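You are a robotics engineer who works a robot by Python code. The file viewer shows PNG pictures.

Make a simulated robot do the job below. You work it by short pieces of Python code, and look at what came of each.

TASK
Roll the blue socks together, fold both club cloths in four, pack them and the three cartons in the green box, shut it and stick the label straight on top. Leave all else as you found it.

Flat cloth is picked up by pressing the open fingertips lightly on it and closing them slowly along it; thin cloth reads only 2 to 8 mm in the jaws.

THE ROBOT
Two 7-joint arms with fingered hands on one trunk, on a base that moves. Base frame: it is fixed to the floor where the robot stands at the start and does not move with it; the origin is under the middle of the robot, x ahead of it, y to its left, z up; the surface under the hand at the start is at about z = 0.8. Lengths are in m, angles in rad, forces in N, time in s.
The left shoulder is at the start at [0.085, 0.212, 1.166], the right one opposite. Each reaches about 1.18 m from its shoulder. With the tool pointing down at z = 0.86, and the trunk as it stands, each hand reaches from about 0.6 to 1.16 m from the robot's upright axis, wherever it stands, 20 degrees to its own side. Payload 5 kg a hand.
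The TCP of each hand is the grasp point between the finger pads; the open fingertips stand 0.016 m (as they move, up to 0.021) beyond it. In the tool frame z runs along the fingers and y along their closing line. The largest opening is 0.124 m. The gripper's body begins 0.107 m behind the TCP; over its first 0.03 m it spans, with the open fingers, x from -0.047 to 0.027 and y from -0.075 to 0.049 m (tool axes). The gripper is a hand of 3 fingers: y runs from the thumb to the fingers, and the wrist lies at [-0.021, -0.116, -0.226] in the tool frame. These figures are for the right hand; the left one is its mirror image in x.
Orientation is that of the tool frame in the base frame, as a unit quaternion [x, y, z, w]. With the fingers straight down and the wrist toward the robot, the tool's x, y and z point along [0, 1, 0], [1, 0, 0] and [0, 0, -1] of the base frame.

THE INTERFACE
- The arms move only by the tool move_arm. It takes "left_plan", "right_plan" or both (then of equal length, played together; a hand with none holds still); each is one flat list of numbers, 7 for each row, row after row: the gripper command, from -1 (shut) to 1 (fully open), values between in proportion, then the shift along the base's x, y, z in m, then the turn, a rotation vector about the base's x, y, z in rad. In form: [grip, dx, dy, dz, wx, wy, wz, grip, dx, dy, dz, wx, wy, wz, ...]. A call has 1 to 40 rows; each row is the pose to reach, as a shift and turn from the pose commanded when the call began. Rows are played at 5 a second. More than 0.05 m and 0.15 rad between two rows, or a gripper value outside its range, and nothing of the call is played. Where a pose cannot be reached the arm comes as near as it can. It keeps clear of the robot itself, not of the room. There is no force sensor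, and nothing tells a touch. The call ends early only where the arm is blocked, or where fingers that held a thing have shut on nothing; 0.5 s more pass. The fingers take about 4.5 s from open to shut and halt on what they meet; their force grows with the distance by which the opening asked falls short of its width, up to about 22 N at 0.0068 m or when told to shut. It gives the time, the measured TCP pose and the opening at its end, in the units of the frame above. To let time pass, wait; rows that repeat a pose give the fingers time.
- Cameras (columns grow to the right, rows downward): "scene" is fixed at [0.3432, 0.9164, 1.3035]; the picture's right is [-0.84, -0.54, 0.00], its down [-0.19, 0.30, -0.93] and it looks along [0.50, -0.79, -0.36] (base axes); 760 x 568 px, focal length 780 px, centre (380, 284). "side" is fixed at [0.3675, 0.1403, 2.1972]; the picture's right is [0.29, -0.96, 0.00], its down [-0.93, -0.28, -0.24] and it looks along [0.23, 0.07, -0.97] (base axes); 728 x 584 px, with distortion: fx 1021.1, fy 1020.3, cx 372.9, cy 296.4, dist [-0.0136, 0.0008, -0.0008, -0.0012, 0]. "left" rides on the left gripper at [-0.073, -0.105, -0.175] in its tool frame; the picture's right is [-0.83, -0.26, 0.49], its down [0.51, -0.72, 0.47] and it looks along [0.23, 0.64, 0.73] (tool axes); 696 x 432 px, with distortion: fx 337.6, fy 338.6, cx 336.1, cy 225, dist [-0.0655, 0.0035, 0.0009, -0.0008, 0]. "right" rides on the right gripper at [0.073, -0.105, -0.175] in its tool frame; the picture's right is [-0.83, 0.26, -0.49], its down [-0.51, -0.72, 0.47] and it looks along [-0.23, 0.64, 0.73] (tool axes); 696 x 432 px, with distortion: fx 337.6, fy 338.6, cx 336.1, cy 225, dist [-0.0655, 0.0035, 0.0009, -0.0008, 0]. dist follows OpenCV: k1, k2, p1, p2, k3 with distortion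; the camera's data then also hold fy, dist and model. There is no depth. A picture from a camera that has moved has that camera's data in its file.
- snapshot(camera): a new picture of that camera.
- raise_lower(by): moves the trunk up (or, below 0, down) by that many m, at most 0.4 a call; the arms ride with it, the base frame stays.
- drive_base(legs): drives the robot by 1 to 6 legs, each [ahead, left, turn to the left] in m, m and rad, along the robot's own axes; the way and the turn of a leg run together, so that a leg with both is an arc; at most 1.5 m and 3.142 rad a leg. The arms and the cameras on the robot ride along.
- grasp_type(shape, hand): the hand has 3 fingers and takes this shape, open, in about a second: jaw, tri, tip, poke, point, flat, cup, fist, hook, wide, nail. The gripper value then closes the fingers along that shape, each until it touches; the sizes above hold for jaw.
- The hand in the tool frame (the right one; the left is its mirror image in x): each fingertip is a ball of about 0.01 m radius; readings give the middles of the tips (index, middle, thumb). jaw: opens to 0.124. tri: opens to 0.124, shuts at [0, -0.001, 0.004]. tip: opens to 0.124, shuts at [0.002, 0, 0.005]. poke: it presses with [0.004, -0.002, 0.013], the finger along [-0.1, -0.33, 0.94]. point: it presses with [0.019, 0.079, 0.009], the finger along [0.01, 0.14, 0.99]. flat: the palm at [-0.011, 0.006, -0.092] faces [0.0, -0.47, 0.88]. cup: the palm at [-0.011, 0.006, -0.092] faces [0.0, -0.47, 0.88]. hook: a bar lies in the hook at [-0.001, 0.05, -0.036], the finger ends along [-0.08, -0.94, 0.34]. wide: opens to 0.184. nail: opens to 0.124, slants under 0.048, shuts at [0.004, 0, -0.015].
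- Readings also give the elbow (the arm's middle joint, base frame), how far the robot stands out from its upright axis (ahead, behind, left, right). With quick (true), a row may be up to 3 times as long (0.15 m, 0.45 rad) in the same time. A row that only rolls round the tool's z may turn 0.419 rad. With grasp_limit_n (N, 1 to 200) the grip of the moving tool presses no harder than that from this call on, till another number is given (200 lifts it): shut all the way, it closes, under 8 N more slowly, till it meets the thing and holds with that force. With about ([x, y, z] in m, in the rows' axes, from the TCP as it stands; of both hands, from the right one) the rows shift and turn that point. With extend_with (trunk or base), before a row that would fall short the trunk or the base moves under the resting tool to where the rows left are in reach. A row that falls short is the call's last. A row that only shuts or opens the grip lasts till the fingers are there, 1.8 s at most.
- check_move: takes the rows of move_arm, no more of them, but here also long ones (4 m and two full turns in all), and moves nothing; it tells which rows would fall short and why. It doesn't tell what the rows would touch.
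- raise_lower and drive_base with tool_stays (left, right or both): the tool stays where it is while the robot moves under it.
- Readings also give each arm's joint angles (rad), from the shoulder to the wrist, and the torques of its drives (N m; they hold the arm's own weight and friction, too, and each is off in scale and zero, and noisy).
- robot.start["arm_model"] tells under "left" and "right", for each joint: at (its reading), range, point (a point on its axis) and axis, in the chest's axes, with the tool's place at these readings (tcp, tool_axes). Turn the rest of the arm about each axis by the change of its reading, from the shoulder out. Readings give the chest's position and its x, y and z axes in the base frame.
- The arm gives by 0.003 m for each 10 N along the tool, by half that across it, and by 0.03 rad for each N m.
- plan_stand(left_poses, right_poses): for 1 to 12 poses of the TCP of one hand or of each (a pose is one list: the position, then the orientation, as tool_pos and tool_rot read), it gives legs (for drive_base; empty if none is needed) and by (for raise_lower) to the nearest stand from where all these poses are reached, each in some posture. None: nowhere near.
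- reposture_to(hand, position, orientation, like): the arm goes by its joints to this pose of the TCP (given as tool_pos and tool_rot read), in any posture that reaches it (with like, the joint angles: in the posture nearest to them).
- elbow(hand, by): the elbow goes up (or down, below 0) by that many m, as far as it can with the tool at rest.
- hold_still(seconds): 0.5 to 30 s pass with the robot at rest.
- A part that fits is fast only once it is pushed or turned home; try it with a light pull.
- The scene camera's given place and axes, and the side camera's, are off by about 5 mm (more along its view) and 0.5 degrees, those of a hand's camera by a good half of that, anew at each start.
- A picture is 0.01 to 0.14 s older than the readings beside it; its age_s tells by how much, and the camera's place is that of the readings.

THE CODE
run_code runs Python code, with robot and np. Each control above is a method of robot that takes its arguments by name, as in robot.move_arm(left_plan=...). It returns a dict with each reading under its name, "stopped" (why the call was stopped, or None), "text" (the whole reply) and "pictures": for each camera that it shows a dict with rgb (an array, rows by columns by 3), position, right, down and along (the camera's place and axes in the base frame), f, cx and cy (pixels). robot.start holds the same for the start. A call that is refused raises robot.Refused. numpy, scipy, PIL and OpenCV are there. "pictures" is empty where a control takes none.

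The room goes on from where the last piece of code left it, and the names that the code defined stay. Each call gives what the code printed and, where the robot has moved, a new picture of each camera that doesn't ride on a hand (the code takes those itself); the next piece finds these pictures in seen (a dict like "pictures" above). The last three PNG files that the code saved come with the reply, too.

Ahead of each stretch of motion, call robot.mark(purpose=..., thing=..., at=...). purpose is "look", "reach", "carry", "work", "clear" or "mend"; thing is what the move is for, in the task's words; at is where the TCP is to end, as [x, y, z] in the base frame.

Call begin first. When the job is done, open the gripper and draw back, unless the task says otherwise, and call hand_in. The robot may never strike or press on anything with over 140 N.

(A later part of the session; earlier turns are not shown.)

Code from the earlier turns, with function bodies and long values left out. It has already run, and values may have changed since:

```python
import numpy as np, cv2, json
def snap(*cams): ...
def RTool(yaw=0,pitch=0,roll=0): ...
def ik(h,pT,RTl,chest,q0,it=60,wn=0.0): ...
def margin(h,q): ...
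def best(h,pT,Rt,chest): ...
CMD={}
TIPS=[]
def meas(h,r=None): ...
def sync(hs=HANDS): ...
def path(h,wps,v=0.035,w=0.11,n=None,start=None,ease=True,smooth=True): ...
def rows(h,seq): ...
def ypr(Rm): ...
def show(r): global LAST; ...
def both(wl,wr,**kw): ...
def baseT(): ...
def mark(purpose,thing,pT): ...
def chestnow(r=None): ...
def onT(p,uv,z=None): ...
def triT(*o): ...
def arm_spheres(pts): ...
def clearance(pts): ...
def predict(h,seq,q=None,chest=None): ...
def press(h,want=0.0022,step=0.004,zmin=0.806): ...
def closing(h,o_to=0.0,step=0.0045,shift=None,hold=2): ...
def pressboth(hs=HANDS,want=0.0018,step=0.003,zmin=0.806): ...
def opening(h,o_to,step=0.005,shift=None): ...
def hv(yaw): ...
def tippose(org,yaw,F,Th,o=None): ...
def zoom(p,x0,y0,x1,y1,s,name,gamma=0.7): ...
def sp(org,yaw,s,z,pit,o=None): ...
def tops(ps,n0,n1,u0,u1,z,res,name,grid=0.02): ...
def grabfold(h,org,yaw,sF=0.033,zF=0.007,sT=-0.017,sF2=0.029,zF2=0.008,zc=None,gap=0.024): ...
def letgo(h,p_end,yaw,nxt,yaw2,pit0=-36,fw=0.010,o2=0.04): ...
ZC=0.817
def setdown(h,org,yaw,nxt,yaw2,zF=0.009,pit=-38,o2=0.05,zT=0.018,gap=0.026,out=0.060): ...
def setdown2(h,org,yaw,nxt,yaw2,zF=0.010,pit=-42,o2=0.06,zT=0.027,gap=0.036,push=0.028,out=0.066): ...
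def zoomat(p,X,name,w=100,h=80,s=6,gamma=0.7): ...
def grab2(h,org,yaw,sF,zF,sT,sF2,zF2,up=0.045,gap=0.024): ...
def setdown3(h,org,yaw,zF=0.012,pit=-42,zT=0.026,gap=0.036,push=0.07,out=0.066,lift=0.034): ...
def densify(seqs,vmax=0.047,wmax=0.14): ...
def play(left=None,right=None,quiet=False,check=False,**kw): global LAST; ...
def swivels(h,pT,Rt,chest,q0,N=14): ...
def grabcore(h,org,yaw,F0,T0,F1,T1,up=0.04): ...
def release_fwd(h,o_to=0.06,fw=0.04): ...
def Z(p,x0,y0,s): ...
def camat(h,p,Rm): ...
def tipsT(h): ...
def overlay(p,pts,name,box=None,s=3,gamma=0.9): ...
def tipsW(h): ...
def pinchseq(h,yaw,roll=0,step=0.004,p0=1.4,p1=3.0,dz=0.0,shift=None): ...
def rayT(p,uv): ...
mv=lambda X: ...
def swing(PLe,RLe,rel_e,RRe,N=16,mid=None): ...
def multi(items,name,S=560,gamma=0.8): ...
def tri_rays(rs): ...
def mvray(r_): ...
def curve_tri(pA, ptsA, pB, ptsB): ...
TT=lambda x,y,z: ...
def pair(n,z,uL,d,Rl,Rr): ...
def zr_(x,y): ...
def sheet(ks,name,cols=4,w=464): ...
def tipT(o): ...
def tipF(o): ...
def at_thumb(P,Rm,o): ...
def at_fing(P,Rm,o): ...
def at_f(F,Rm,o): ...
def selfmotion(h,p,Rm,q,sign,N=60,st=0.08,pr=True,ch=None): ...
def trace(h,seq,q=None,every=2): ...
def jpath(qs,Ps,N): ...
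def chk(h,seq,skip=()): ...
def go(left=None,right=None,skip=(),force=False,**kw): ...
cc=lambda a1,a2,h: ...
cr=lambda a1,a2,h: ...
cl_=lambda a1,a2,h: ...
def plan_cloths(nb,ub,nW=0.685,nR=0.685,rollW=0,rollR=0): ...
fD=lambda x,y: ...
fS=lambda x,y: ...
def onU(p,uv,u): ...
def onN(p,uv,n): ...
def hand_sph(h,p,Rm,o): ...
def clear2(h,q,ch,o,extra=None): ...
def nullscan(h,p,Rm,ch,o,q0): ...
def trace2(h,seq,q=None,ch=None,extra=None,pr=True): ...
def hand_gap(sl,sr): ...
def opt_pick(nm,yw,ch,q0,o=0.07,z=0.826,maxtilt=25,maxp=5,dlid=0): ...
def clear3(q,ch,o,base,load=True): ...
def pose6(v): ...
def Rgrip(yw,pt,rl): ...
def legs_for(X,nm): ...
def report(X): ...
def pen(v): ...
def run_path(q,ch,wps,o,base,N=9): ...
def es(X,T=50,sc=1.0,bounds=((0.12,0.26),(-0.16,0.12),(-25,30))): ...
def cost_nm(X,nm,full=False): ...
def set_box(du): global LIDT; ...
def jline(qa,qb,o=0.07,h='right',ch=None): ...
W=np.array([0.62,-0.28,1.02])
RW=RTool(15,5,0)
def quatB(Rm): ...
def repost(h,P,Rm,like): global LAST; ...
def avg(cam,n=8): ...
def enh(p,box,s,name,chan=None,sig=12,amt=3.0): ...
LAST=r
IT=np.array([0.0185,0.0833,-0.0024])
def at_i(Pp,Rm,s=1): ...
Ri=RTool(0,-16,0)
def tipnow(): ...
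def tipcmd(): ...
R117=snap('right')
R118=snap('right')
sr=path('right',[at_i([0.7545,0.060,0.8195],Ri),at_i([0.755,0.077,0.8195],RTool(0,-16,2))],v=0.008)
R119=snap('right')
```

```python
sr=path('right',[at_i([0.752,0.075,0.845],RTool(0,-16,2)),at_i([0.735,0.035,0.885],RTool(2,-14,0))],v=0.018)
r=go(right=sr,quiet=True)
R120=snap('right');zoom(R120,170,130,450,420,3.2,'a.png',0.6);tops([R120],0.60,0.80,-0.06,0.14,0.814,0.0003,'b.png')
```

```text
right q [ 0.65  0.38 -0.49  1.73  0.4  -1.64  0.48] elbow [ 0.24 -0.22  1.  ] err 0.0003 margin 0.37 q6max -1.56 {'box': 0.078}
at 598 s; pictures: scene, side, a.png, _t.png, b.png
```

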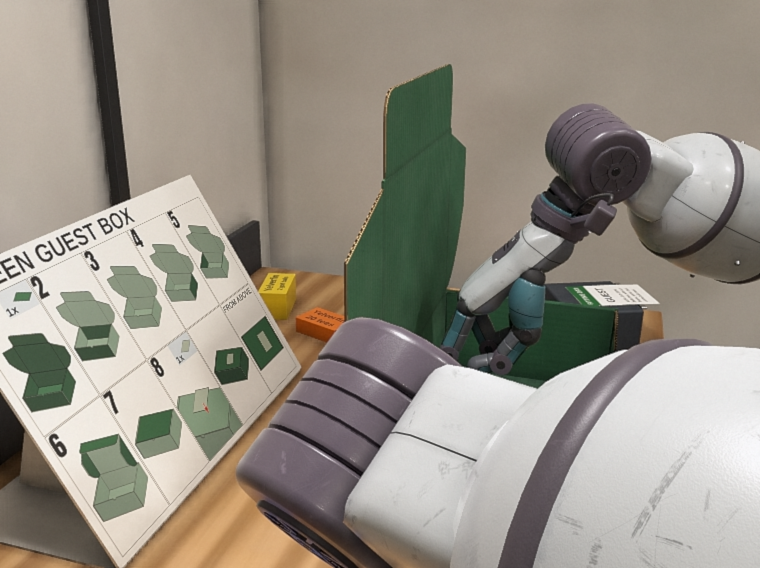

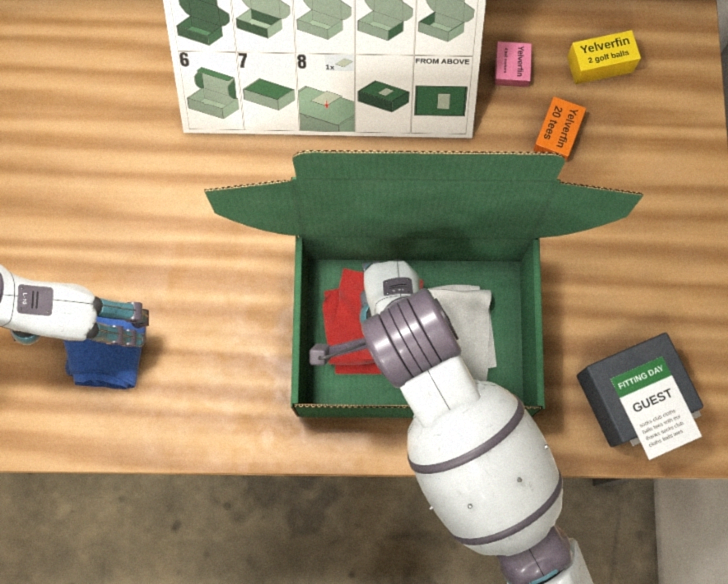

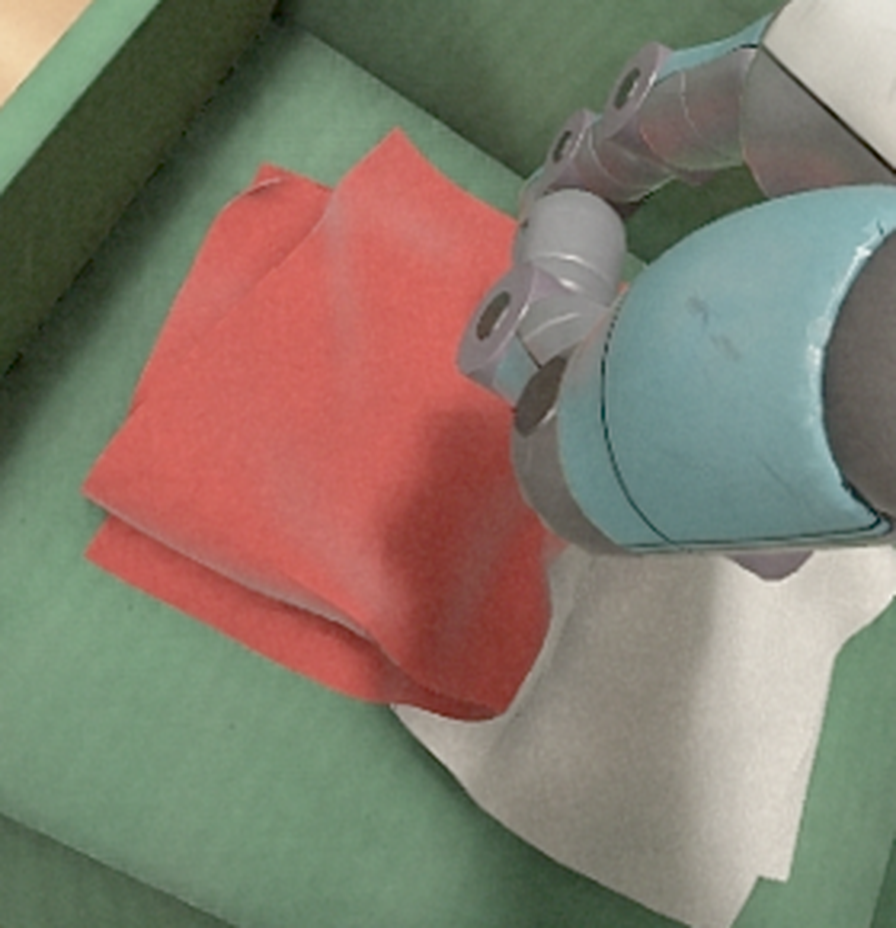

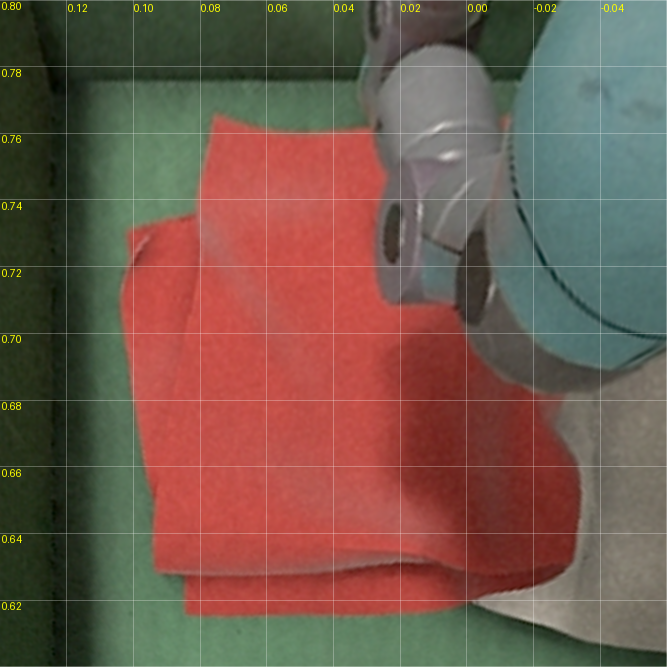

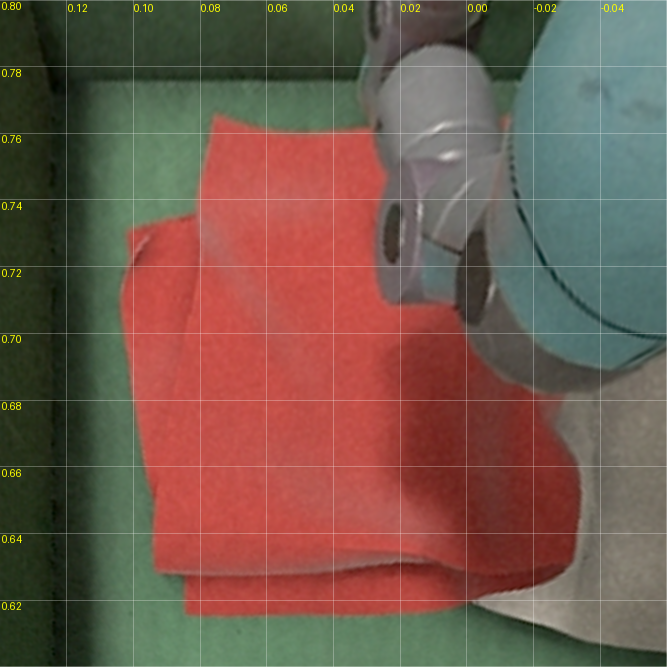

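```python
IT=np.array(LAST['right_fingertips'][0]);print(IT)
R2=RTool(8,-23,3)
a=at_i([0.722,0.066,0.8225],R2);b=at_i([0.699,0.084,0.8225],R2)
sr=path('right',[at_i([0.724,0.062,0.845],R2),a],v=0.014)+path('right',[b],v=0.007,start=a)
_=trace2('right',[(x,y,0.0) for x,y,z in sr])
r=go(right=sr,quiet=True)
print(np.round(tipcmd(),4),np.round(tipnow(),4),LAST['right_joint torques'])
R121=snap('right');zoom(R121,170,100,450,400,3.2,'a.png',0.6);tops([R121],0.60,0.80,-0.06,0.14,0.814,0.0003,'b.png')
```

```text
[ 0.0191  0.078  -0.0009]
  right q [ 0.65  0.32 -0.53  1.61  0.49 -1.65  0.4 ] elbow [ 0.24 -0.19  0.99] err 0.0001 margin 0.34 q6max -1.63 {'lid': 0.028, 'bF': 0.037, 'bL': 0.036}
  right q [ 0.65  0.32 -0.53  1.61  0.49 -1.65  0.4 ] elbow [ 0.24 -0.19  0.99] err 0.0001 margin 0.34 q6max -1.63 {'box': 0.078, 'lid': 0.065, 'flap': 0.065}
[0.699  0.084  0.8225] [0.6978 0.0838 0.8235] [31.83, 1.02, 5.27, 15.71, 0.12, -0.07, -0.83]
at 603 s; pictures: scene, side, a.png, _t.png, b.png
```

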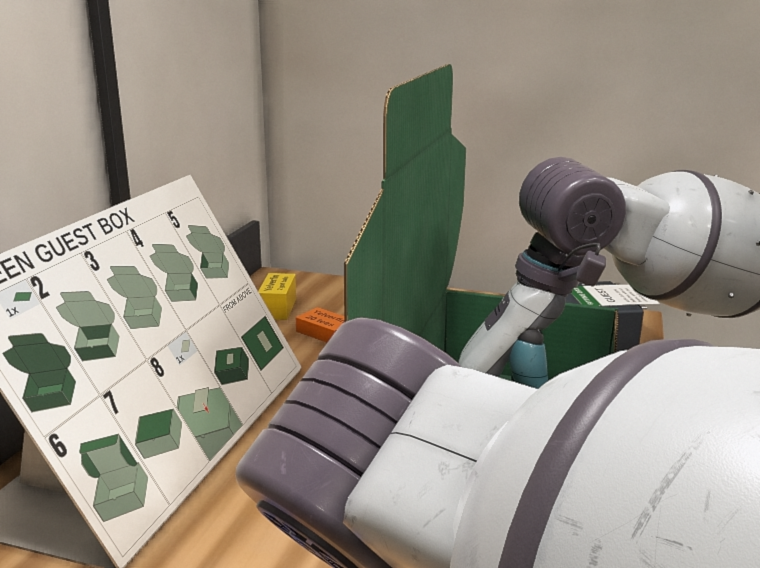

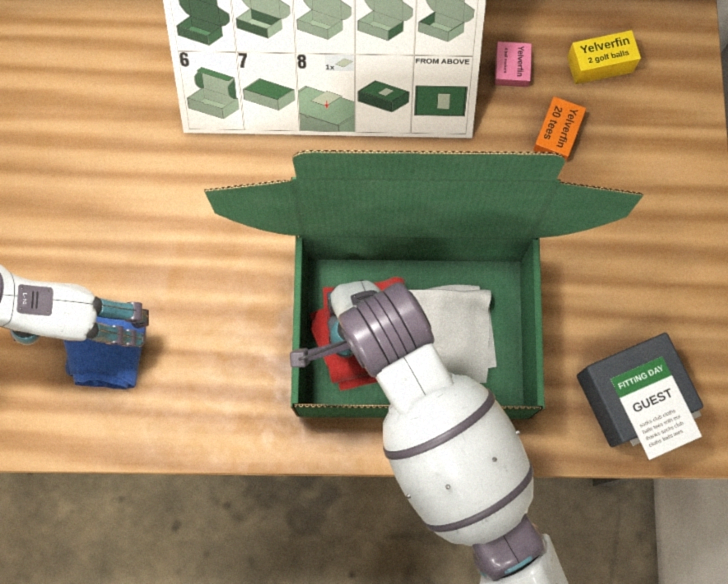

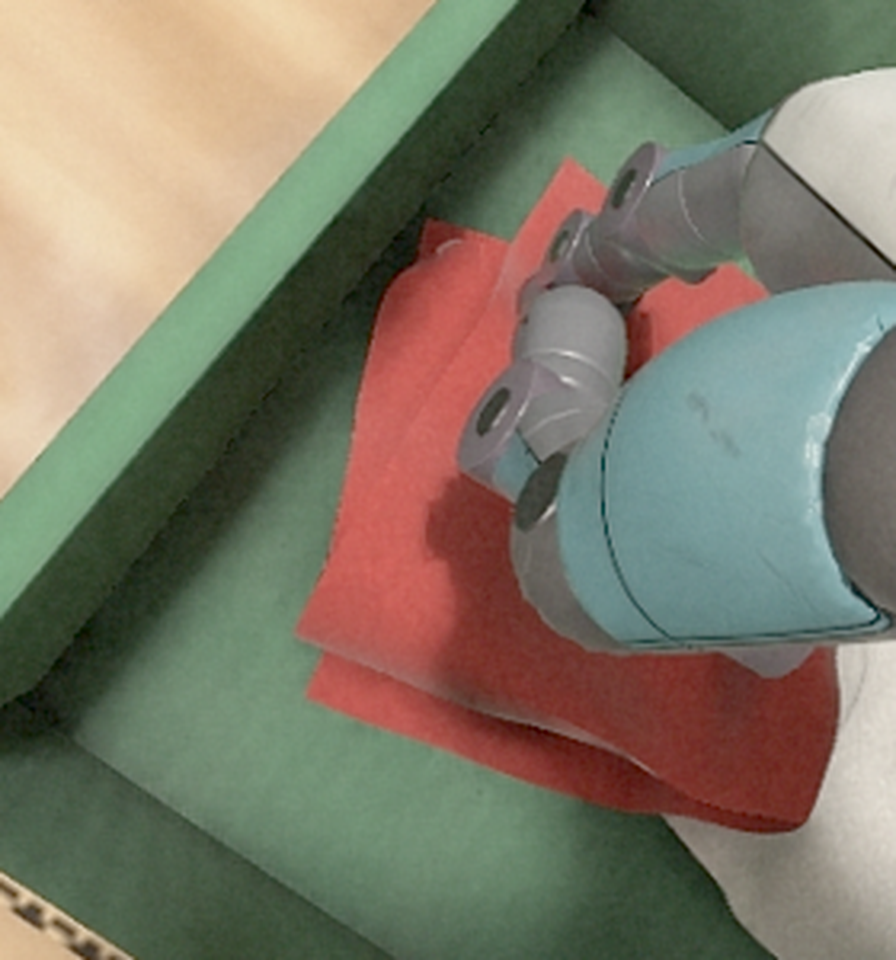

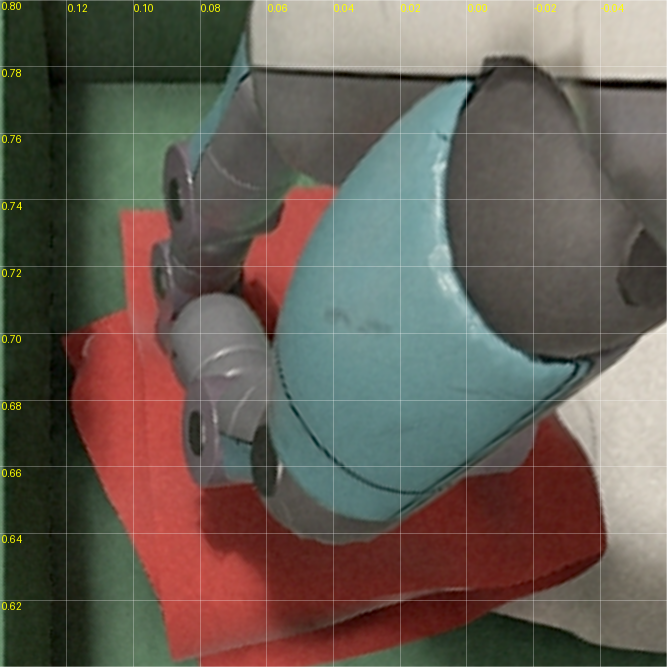

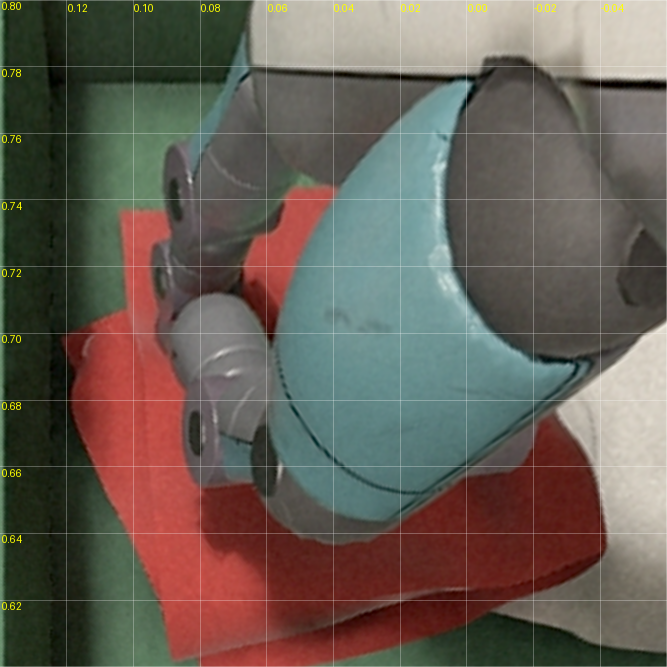

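```python
R3=RTool(18,-21,9)
a=at_i([0.686,0.107,0.8215],R3);b=at_i([0.742,0.080,0.8215],R3)
sr=path('right',[at_i([0.697,0.086,0.838],RTool(11,-22,5)),at_i([0.687,0.105,0.838],R3),a],v=0.012)+path('right',[b],v=0.008,start=a)
C_,R__=hand_sph('right',a[0],a[1],0.0)
pts_=np.array([[0.0234,0.038,-0.032,0.0115],[0.03,0.02,-0.03,0.014],[0.02,-0.02,-0.045,0.017],[0.017,0.066,-0.045,0.014],[0.01,0.04,-0.10,0.02],[0.0,-0.04,-0.07,0.026]])
print(np.round(a[0]+pts_[:,:3]@a[1].T+np.c_[0*pts_[:,3],pts_[:,3],0*pts_[:,3]],3))
r=go(right=sr,quiet=True)
print(np.round(tipcmd(),4),np.round(tipnow(),4),LAST['right_joint torques'])
R122=snap('right');zoom(R122,170,100,450,400,3.2,'a.png',0.6);tops([R122],0.60,0.80,-0.06,0.14,0.814,0.0003,'b.png')
```

```text
[[0.662 0.108 0.865]
 [0.643 0.111 0.871]
 [0.617 0.09  0.897]
 [0.693 0.114 0.866]
 [0.694 0.103 0.925]
 [0.616 0.073 0.924]]
  right q [ 0.72  0.32 -0.48  1.43  0.65 -1.53  0.14] elbow [ 0.27 -0.19  1.01] err 0.0002 margin 0.35 q6max -1.53 {'box': 0.065, 'lid': 0.035, 'flap': 0.042}
[0.742  0.08   0.8215] [0.7409 0.0788 0.8211] [35.15, 3.65, 5.71, 16.75, 0.02, 0.37, -0.66]
at 609 s; pictures: scene, side, a.png, _t.png, b.png
```

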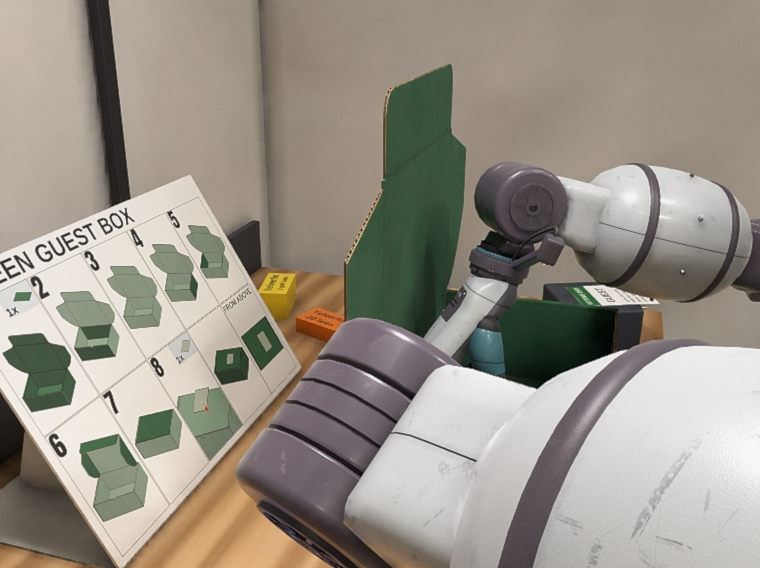

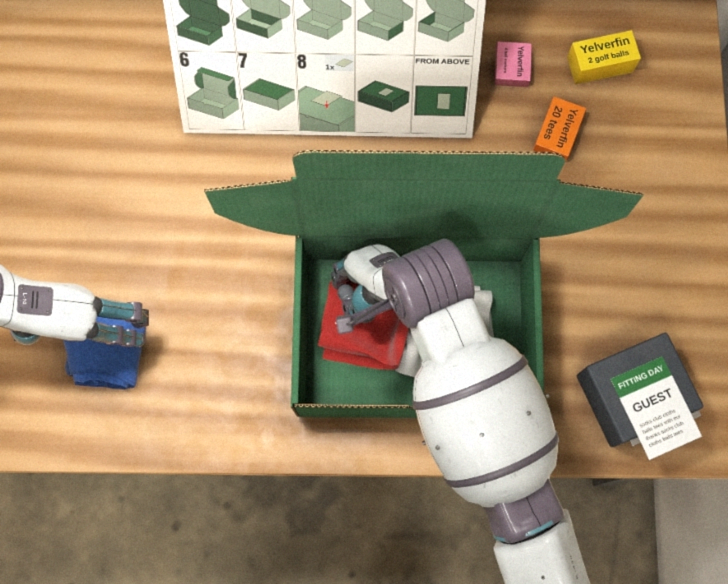

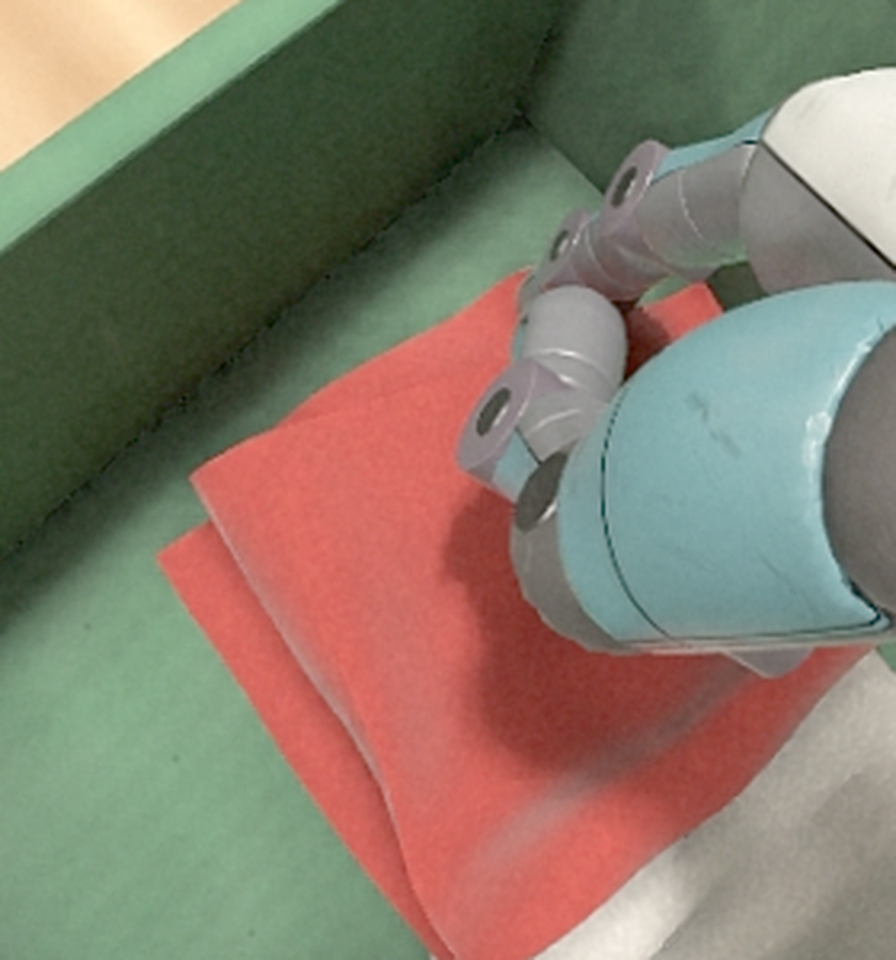

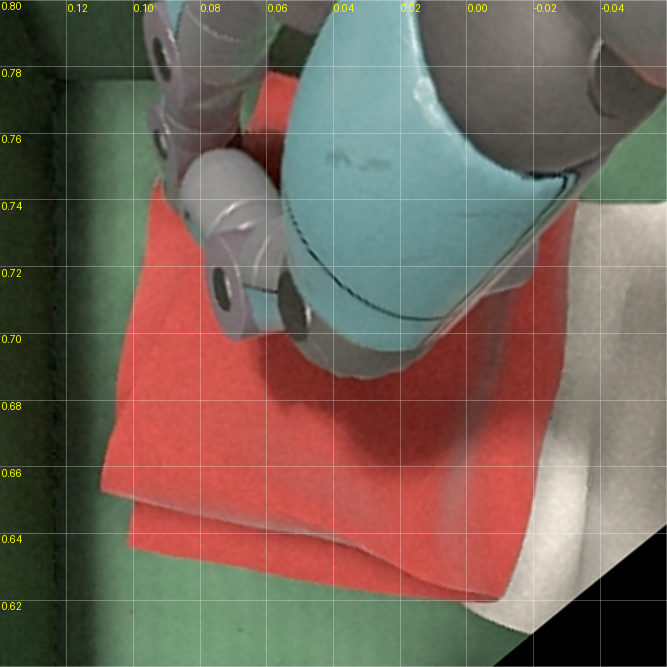

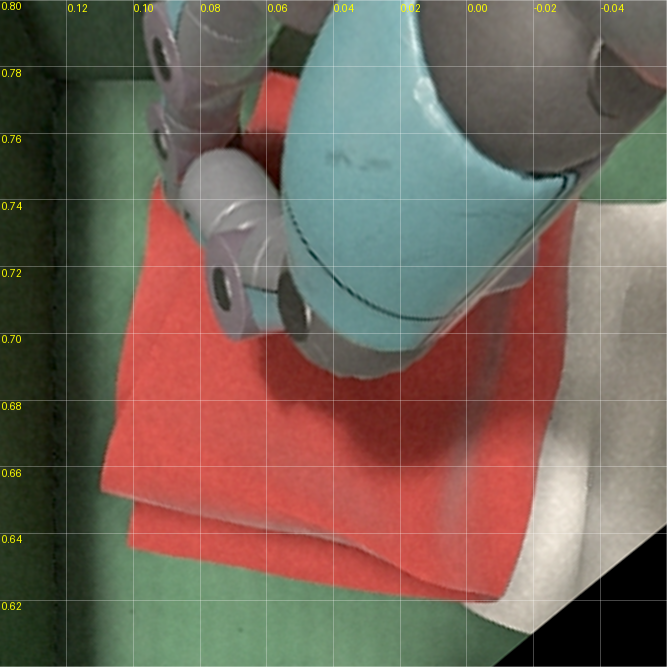

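```python
mark('clear','red club cloth',W)
sr=path('right',[at_i([0.739,0.078,0.85],R3),at_i([0.725,0.03,0.93],RTool(16,-14,5)),at_i([0.705,-0.10,0.995],RTool(14,-4,2)),(W,RW,0.124)],v=0.03)
_=trace2('right',[(x,y,0.03) for x,y,z in sr])
r=go(right=sr)
R123,D123=snap('right','side')
enh(D123,(305,245,510,400),6,'a.png',None,amt=1.0);zoom(R123,0,80,220,300,4.5,'b.png',0.6);tops([D123],0.56,0.80,-0.17,0.13,0.815,0.0003,'c.png')
```

```text
right q [ 0.36  0.78  0.05  1.89  0.9  -1.32 -0.05] elbow [ 0.1  -0.39  1.05] err 0.0 margin 0.38 q6max -1.32 {'lid': 0.005, 'bF': 0.067, 'bR': 0.067, 'bL': 0.046}
  right q [ 0.36  0.78  0.05  1.89  0.9  -1.32 -0.05] elbow [ 0.1  -0.39  1.05] err 0.0 margin 0.38 q6max -1.32 {'box': 0.076, 'lid': 0.036, 'flap': 0.039}
stopped: None clock 612.9
left [0.645  0.4059 0.8949] ypr [-87.8   0.1  -0.1] err mm [ 0.   0.9 -0.1] open 0.1167 elbow [0.269 0.714 1.195] 
   q [1.096, 0.876, -1.183, 1.454, 1.806, -1.122, -1.183] tq [36.26, 9.94, 9.86, 3.69, 1.38, 0.76, -0.07]
right [ 0.6201 -0.2805  1.0205] ypr [14.8  5.1  0.1] err mm [ 0.1 -0.5  0.5] open 0.0 elbow [ 0.094 -0.396  1.055] 
   q [0.356, 0.789, 0.047, 1.894, 0.902, -1.309, -0.038] tq [23.65, 25.73, 10.03, 14.04, -0.01, 0.9, -0.66]
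at 614 s; pictures: scene, side, b.png, _t.png, c.png
```

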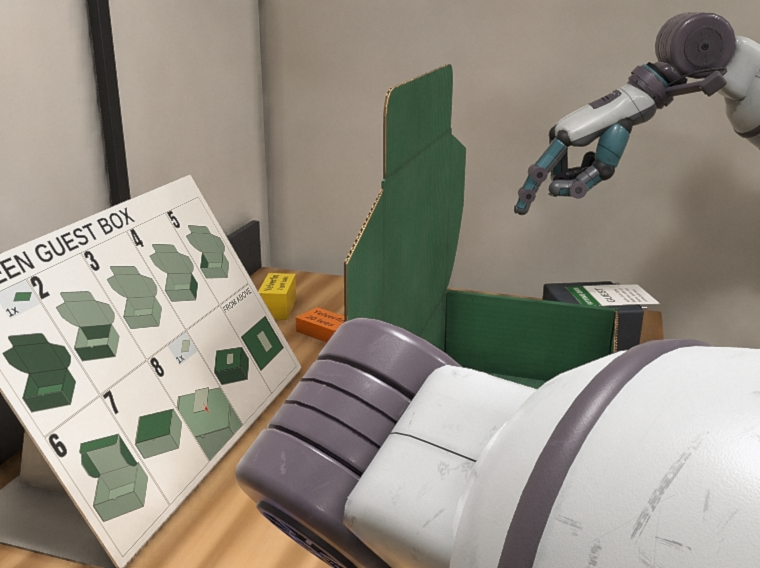

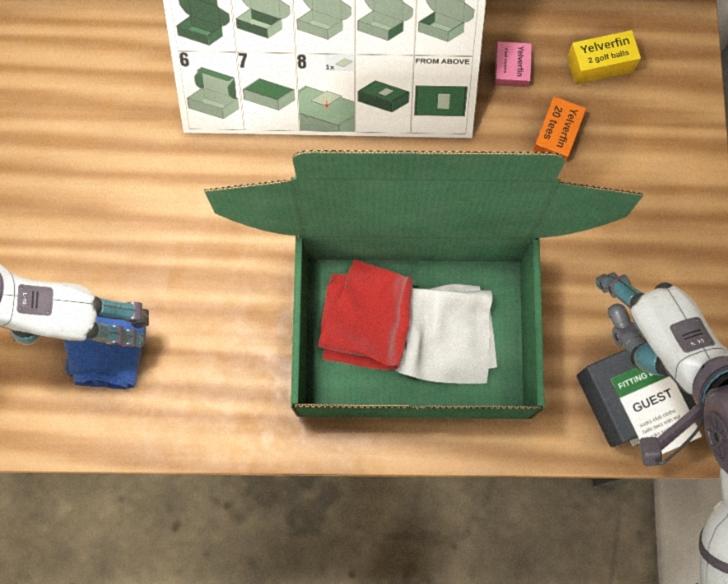

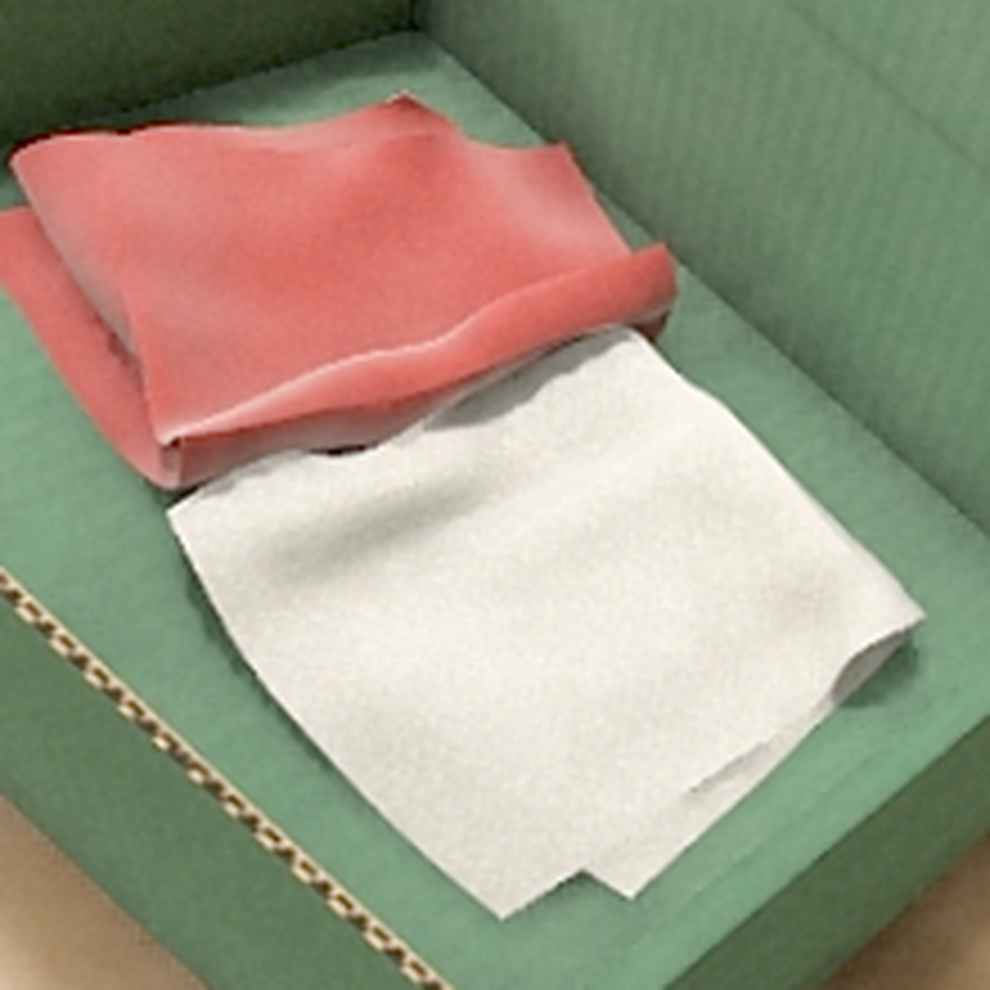

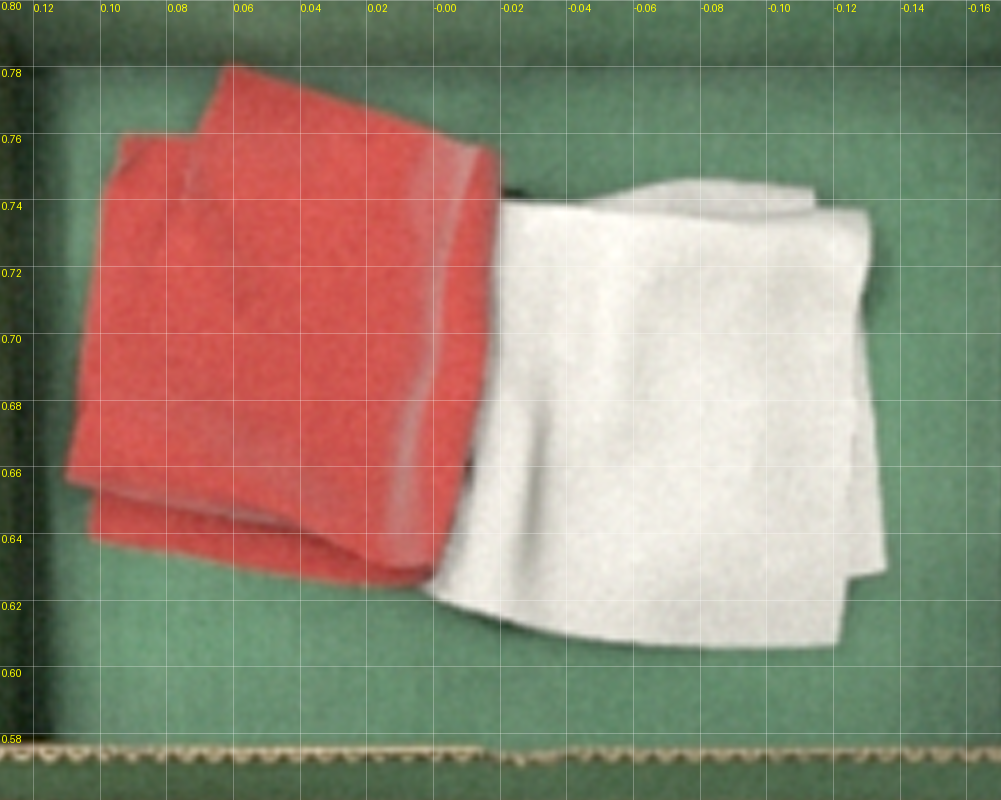

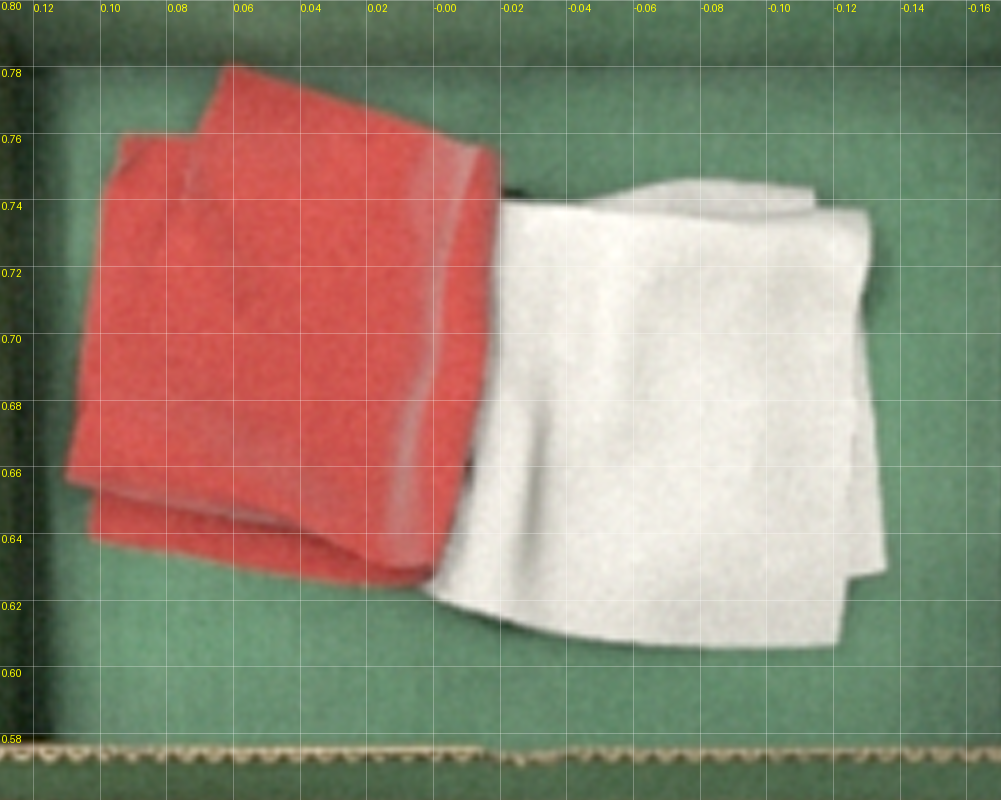

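```python
L123=snap('left')
tops([L123],0.57,0.73,0.32,0.50,0.808,0.0003,'a.png');tops([L123],0.57,0.73,0.32,0.50,0.832,0.0003,'b.png')
print('ridge',onU(R123,(147.8,134.4),-0.012),onU(R123,(39.6,177.8),0.005))
for nm,a,b in [('rear near',(672/1.6,398/1.6),(140,385)),('front near',(738/1.6,547/1.6),(76,383))]:
    print(nm,triT((L123,a),(D123,b)))
print(tipsW('left'),ZC)
zoom(L123,300,230,480,432,5,'c.png',0.5)
```

```text
ridge [ 0.743  -0.012   0.8567] [0.6236 0.005  0.8362]
rear near (array([0.5964, 0.3534, 0.8073]), [0.0046, 0.0046])
front near (array([0.5979, 0.4402, 0.8118]), [0.0044, 0.0044])
[array([0.6387, 0.3354, 0.8909]), array([0.6632, 0.3361, 0.8903]), array([0.6409, 0.479 , 0.8924])] 0.817
at 616 s; pictures: _t.png, b.png, c.png
```

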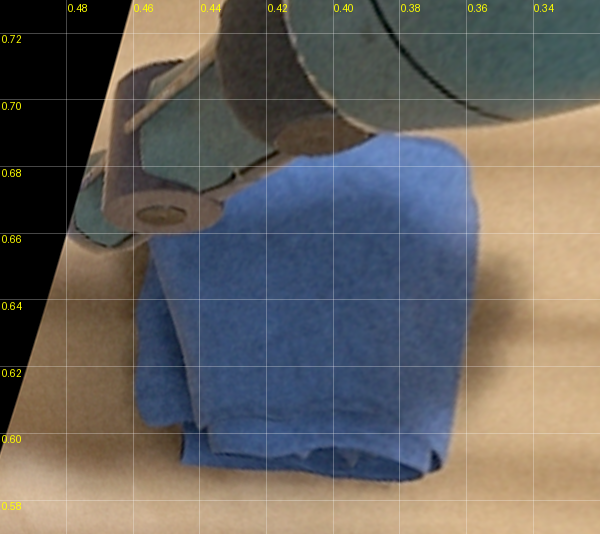

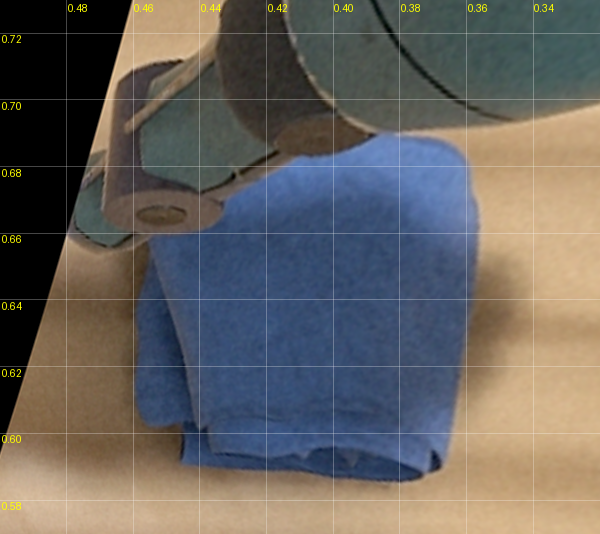

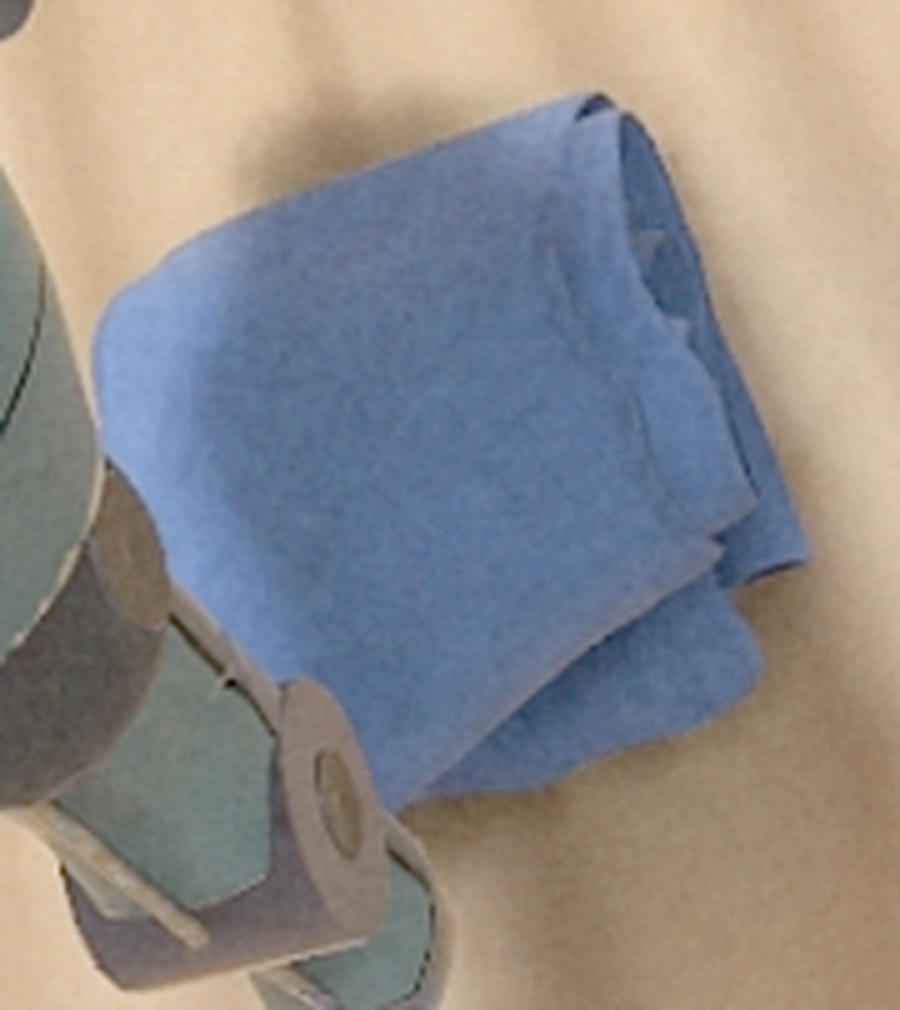

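```python
T_=sorted({(round(o,3),round(t[0][2],4),round(t[1][2],4),round(t[2][2],4)) for h,s,o,t in TIPS if s=='jaw' and o>0.02})
print(T_[::max(1,len(T_)//25)])
mark('reach','blue socks',[0.643,0.406,0.815])
Rs=RTool(-89,1.0,0)
sl=path('left',[([0.643,0.406,0.835],Rs,0.124),([0.643,0.406,0.8145],Rs,0.124)],v=0.016)
r=go(left=sl,skip=('table',))
print(tipsW('left'))
L124=snap('left');zoom(L124,260,150,560,432,3.3,'a.png',0.55)
```

```text
[(0.02, 0.003, 0.0027, 0.0007), (0.022, 0.0042, 0.0031, 0.0014), (0.031, 0.0044, 0.0054, 0.0028), (0.033, 0.0054, 0.0051, 0.0027), (0.035, 0.0047, 0.0051, 0.0039), (0.035, 0.005, 0.0058, 0.0039), (0.038, 0.0051, 0.0049, 0.0037), (0.038, 0.0056, 0.0046, 0.0041), (0.039, 0.0043, 0.0058, 0.0043), (0.04, 0.0048, 0.0051, 0.0033), (0.043, 0.005, 0.0044, 0.0041), (0.044, 0.0042, 0.0058, 0.0043), (0.044, 0.0048, 0.0043, 0.0035), (0.044, 0.0051, 0.0045, 0.0033), (0.044, 0.0054, 0.0053, 0.0037), (0.045, 0.005, 0.0049, 0.0037), (0.046, 0.0048, 0.0054, 0.0029), (0.046, 0.005, 0.0049, 0.002), (0.047, 0.0056, 0.0057, 0.0037), (0.048, 0.0056, 0.0049, 0.0021), (0.05, 0.0045, 0.0051, 0.0038), (0.05, 0.0052, 0.0054, 0.0039), (0.052, 0.0043, 0.0043, 0.0032), (0.053, 0.0054, 0.004, 0.0032), (0.059, 0.0054, 0.0048, 0.0034), (0.061, 0.0046, 0.0051, 0.0044), (0.068, 0.0056, 0.0049, 0.0037), (0.074, 0.0047, 0.0051, 0.0048), (0.117, 0.0041, 0.0047, 0.0024)]
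  left q [ 1.02  0.81 -1.19  1.33  1.82 -1.07 -1.33] elbow [0.27 0.69 1.16] err 0.0002 margin 0.89 q6max -1.07 {}
stopped: None clock 617.8
left [0.6432 0.4072 0.8147] ypr [-89.    1.1  -0.1] err mm [0.2 1.2 0.2] open 0.1167 elbow [0.27  0.693 1.16 ] 
   q [1.016, 0.815, -1.187, 1.326, 1.822, -1.075, -1.328] tq [35.37, 11.53, 9.05, 4.54, 1.27, 0.71, -0.1]
right [ 0.62   -0.2801  1.0203] ypr [14.8  4.9  0.1] err mm [ 0.  -0.1  0.3] open 0.0 elbow [ 0.094 -0.395  1.055] 
   q [0.356, 0.789, 0.047, 1.895, 0.901, -1.309, -0.038] tq [23.52, 26.82, 10.05, 13.19, 0.13, 0.99, -0.68]
[array([0.6354, 0.3368, 0.812 ]), array([0.6599, 0.3369, 0.8114]), array([0.6406, 0.4803, 0.8108])]
at 618 s; pictures: scene, side, a.png
```

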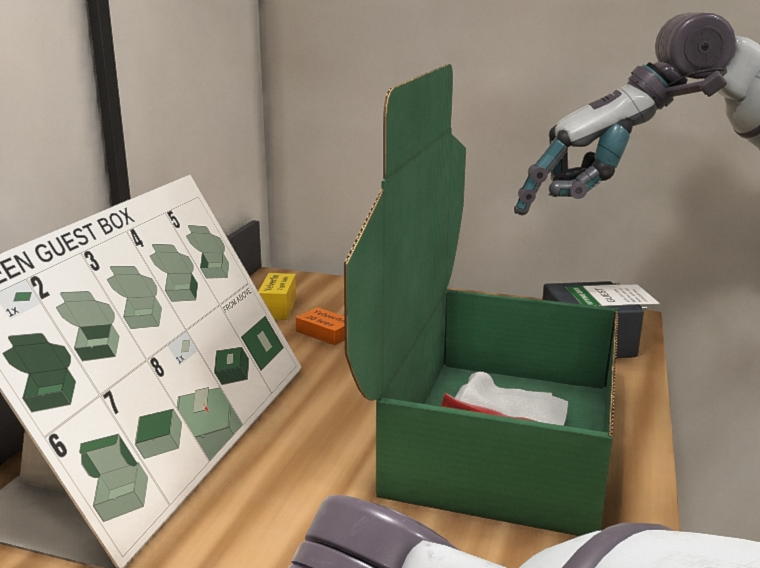

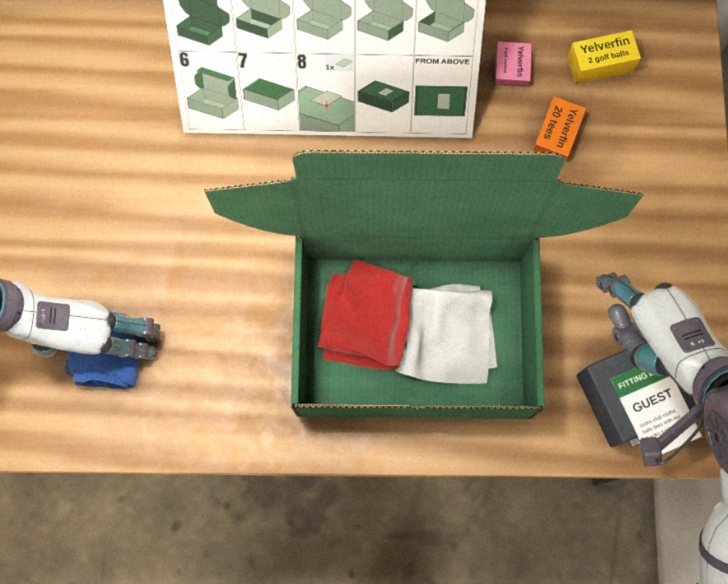

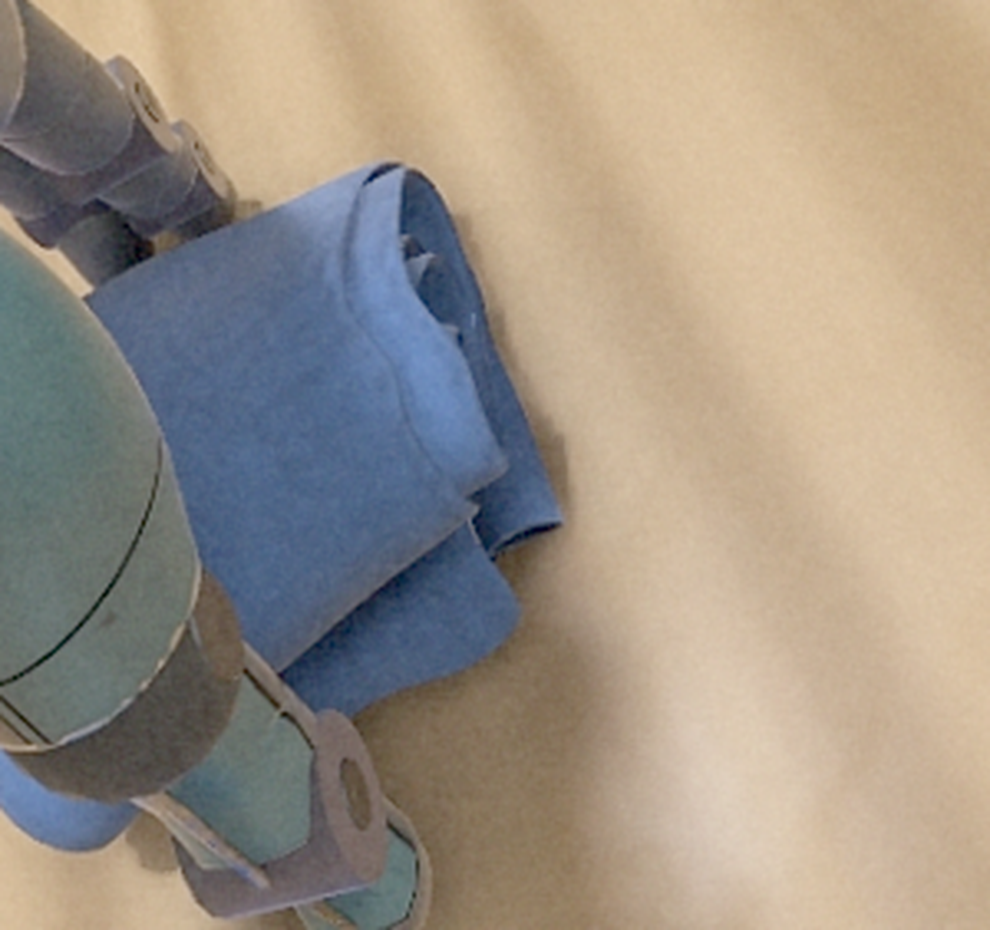

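```python
p=np.array([0.643,0.406,0.8140])
seq=[(p,Rs,o) for o in np.arange(0.118,0.052,-0.0054)]
r=go(left=seq,skip=('table',))
print(tipsW('left'))
L125,D125=snap('left','side');zoom(L125,260,150,560,432,3.3,'a.png',0.55);zoom(D125,20,270,190,410,5,'b.png',0.6)
```

```text
left q [ 1.02  0.81 -1.19  1.33  1.82 -1.07 -1.33] elbow [0.27 0.69 1.16] err 0.0 margin 0.93 q6max -1.07 {}
stopped: None clock 625.8
left [0.6433 0.4071 0.8139] ypr [-89.    1.1  -0.1] err mm [ 0.3  1.1 -0.1] open 0.0387 elbow [0.269 0.693 1.16 ] 
   q [1.014, 0.813, -1.187, 1.326, 1.822, -1.073, -1.33] tq [35.06, 11.63, 9.49, 4.58, 1.38, 0.66, -0.12]
right [ 0.6198 -0.2801  1.0201] ypr [14.8  4.9  0.1] err mm [-0.2 -0.1  0.1] open 0.0 elbow [ 0.094 -0.395  1.055] 
   q [0.356, 0.789, 0.047, 1.894, 0.901, -1.309, -0.038] tq [23.22, 26.32, 10.34, 13.15, 0.02, 0.92, -0.63]
[array([0.6363, 0.3779, 0.8091]), array([0.6584, 0.3762, 0.8102]), array([0.6431, 0.4335, 0.8103])]
at 626 s; pictures: scene, side, a.png, b.png
```

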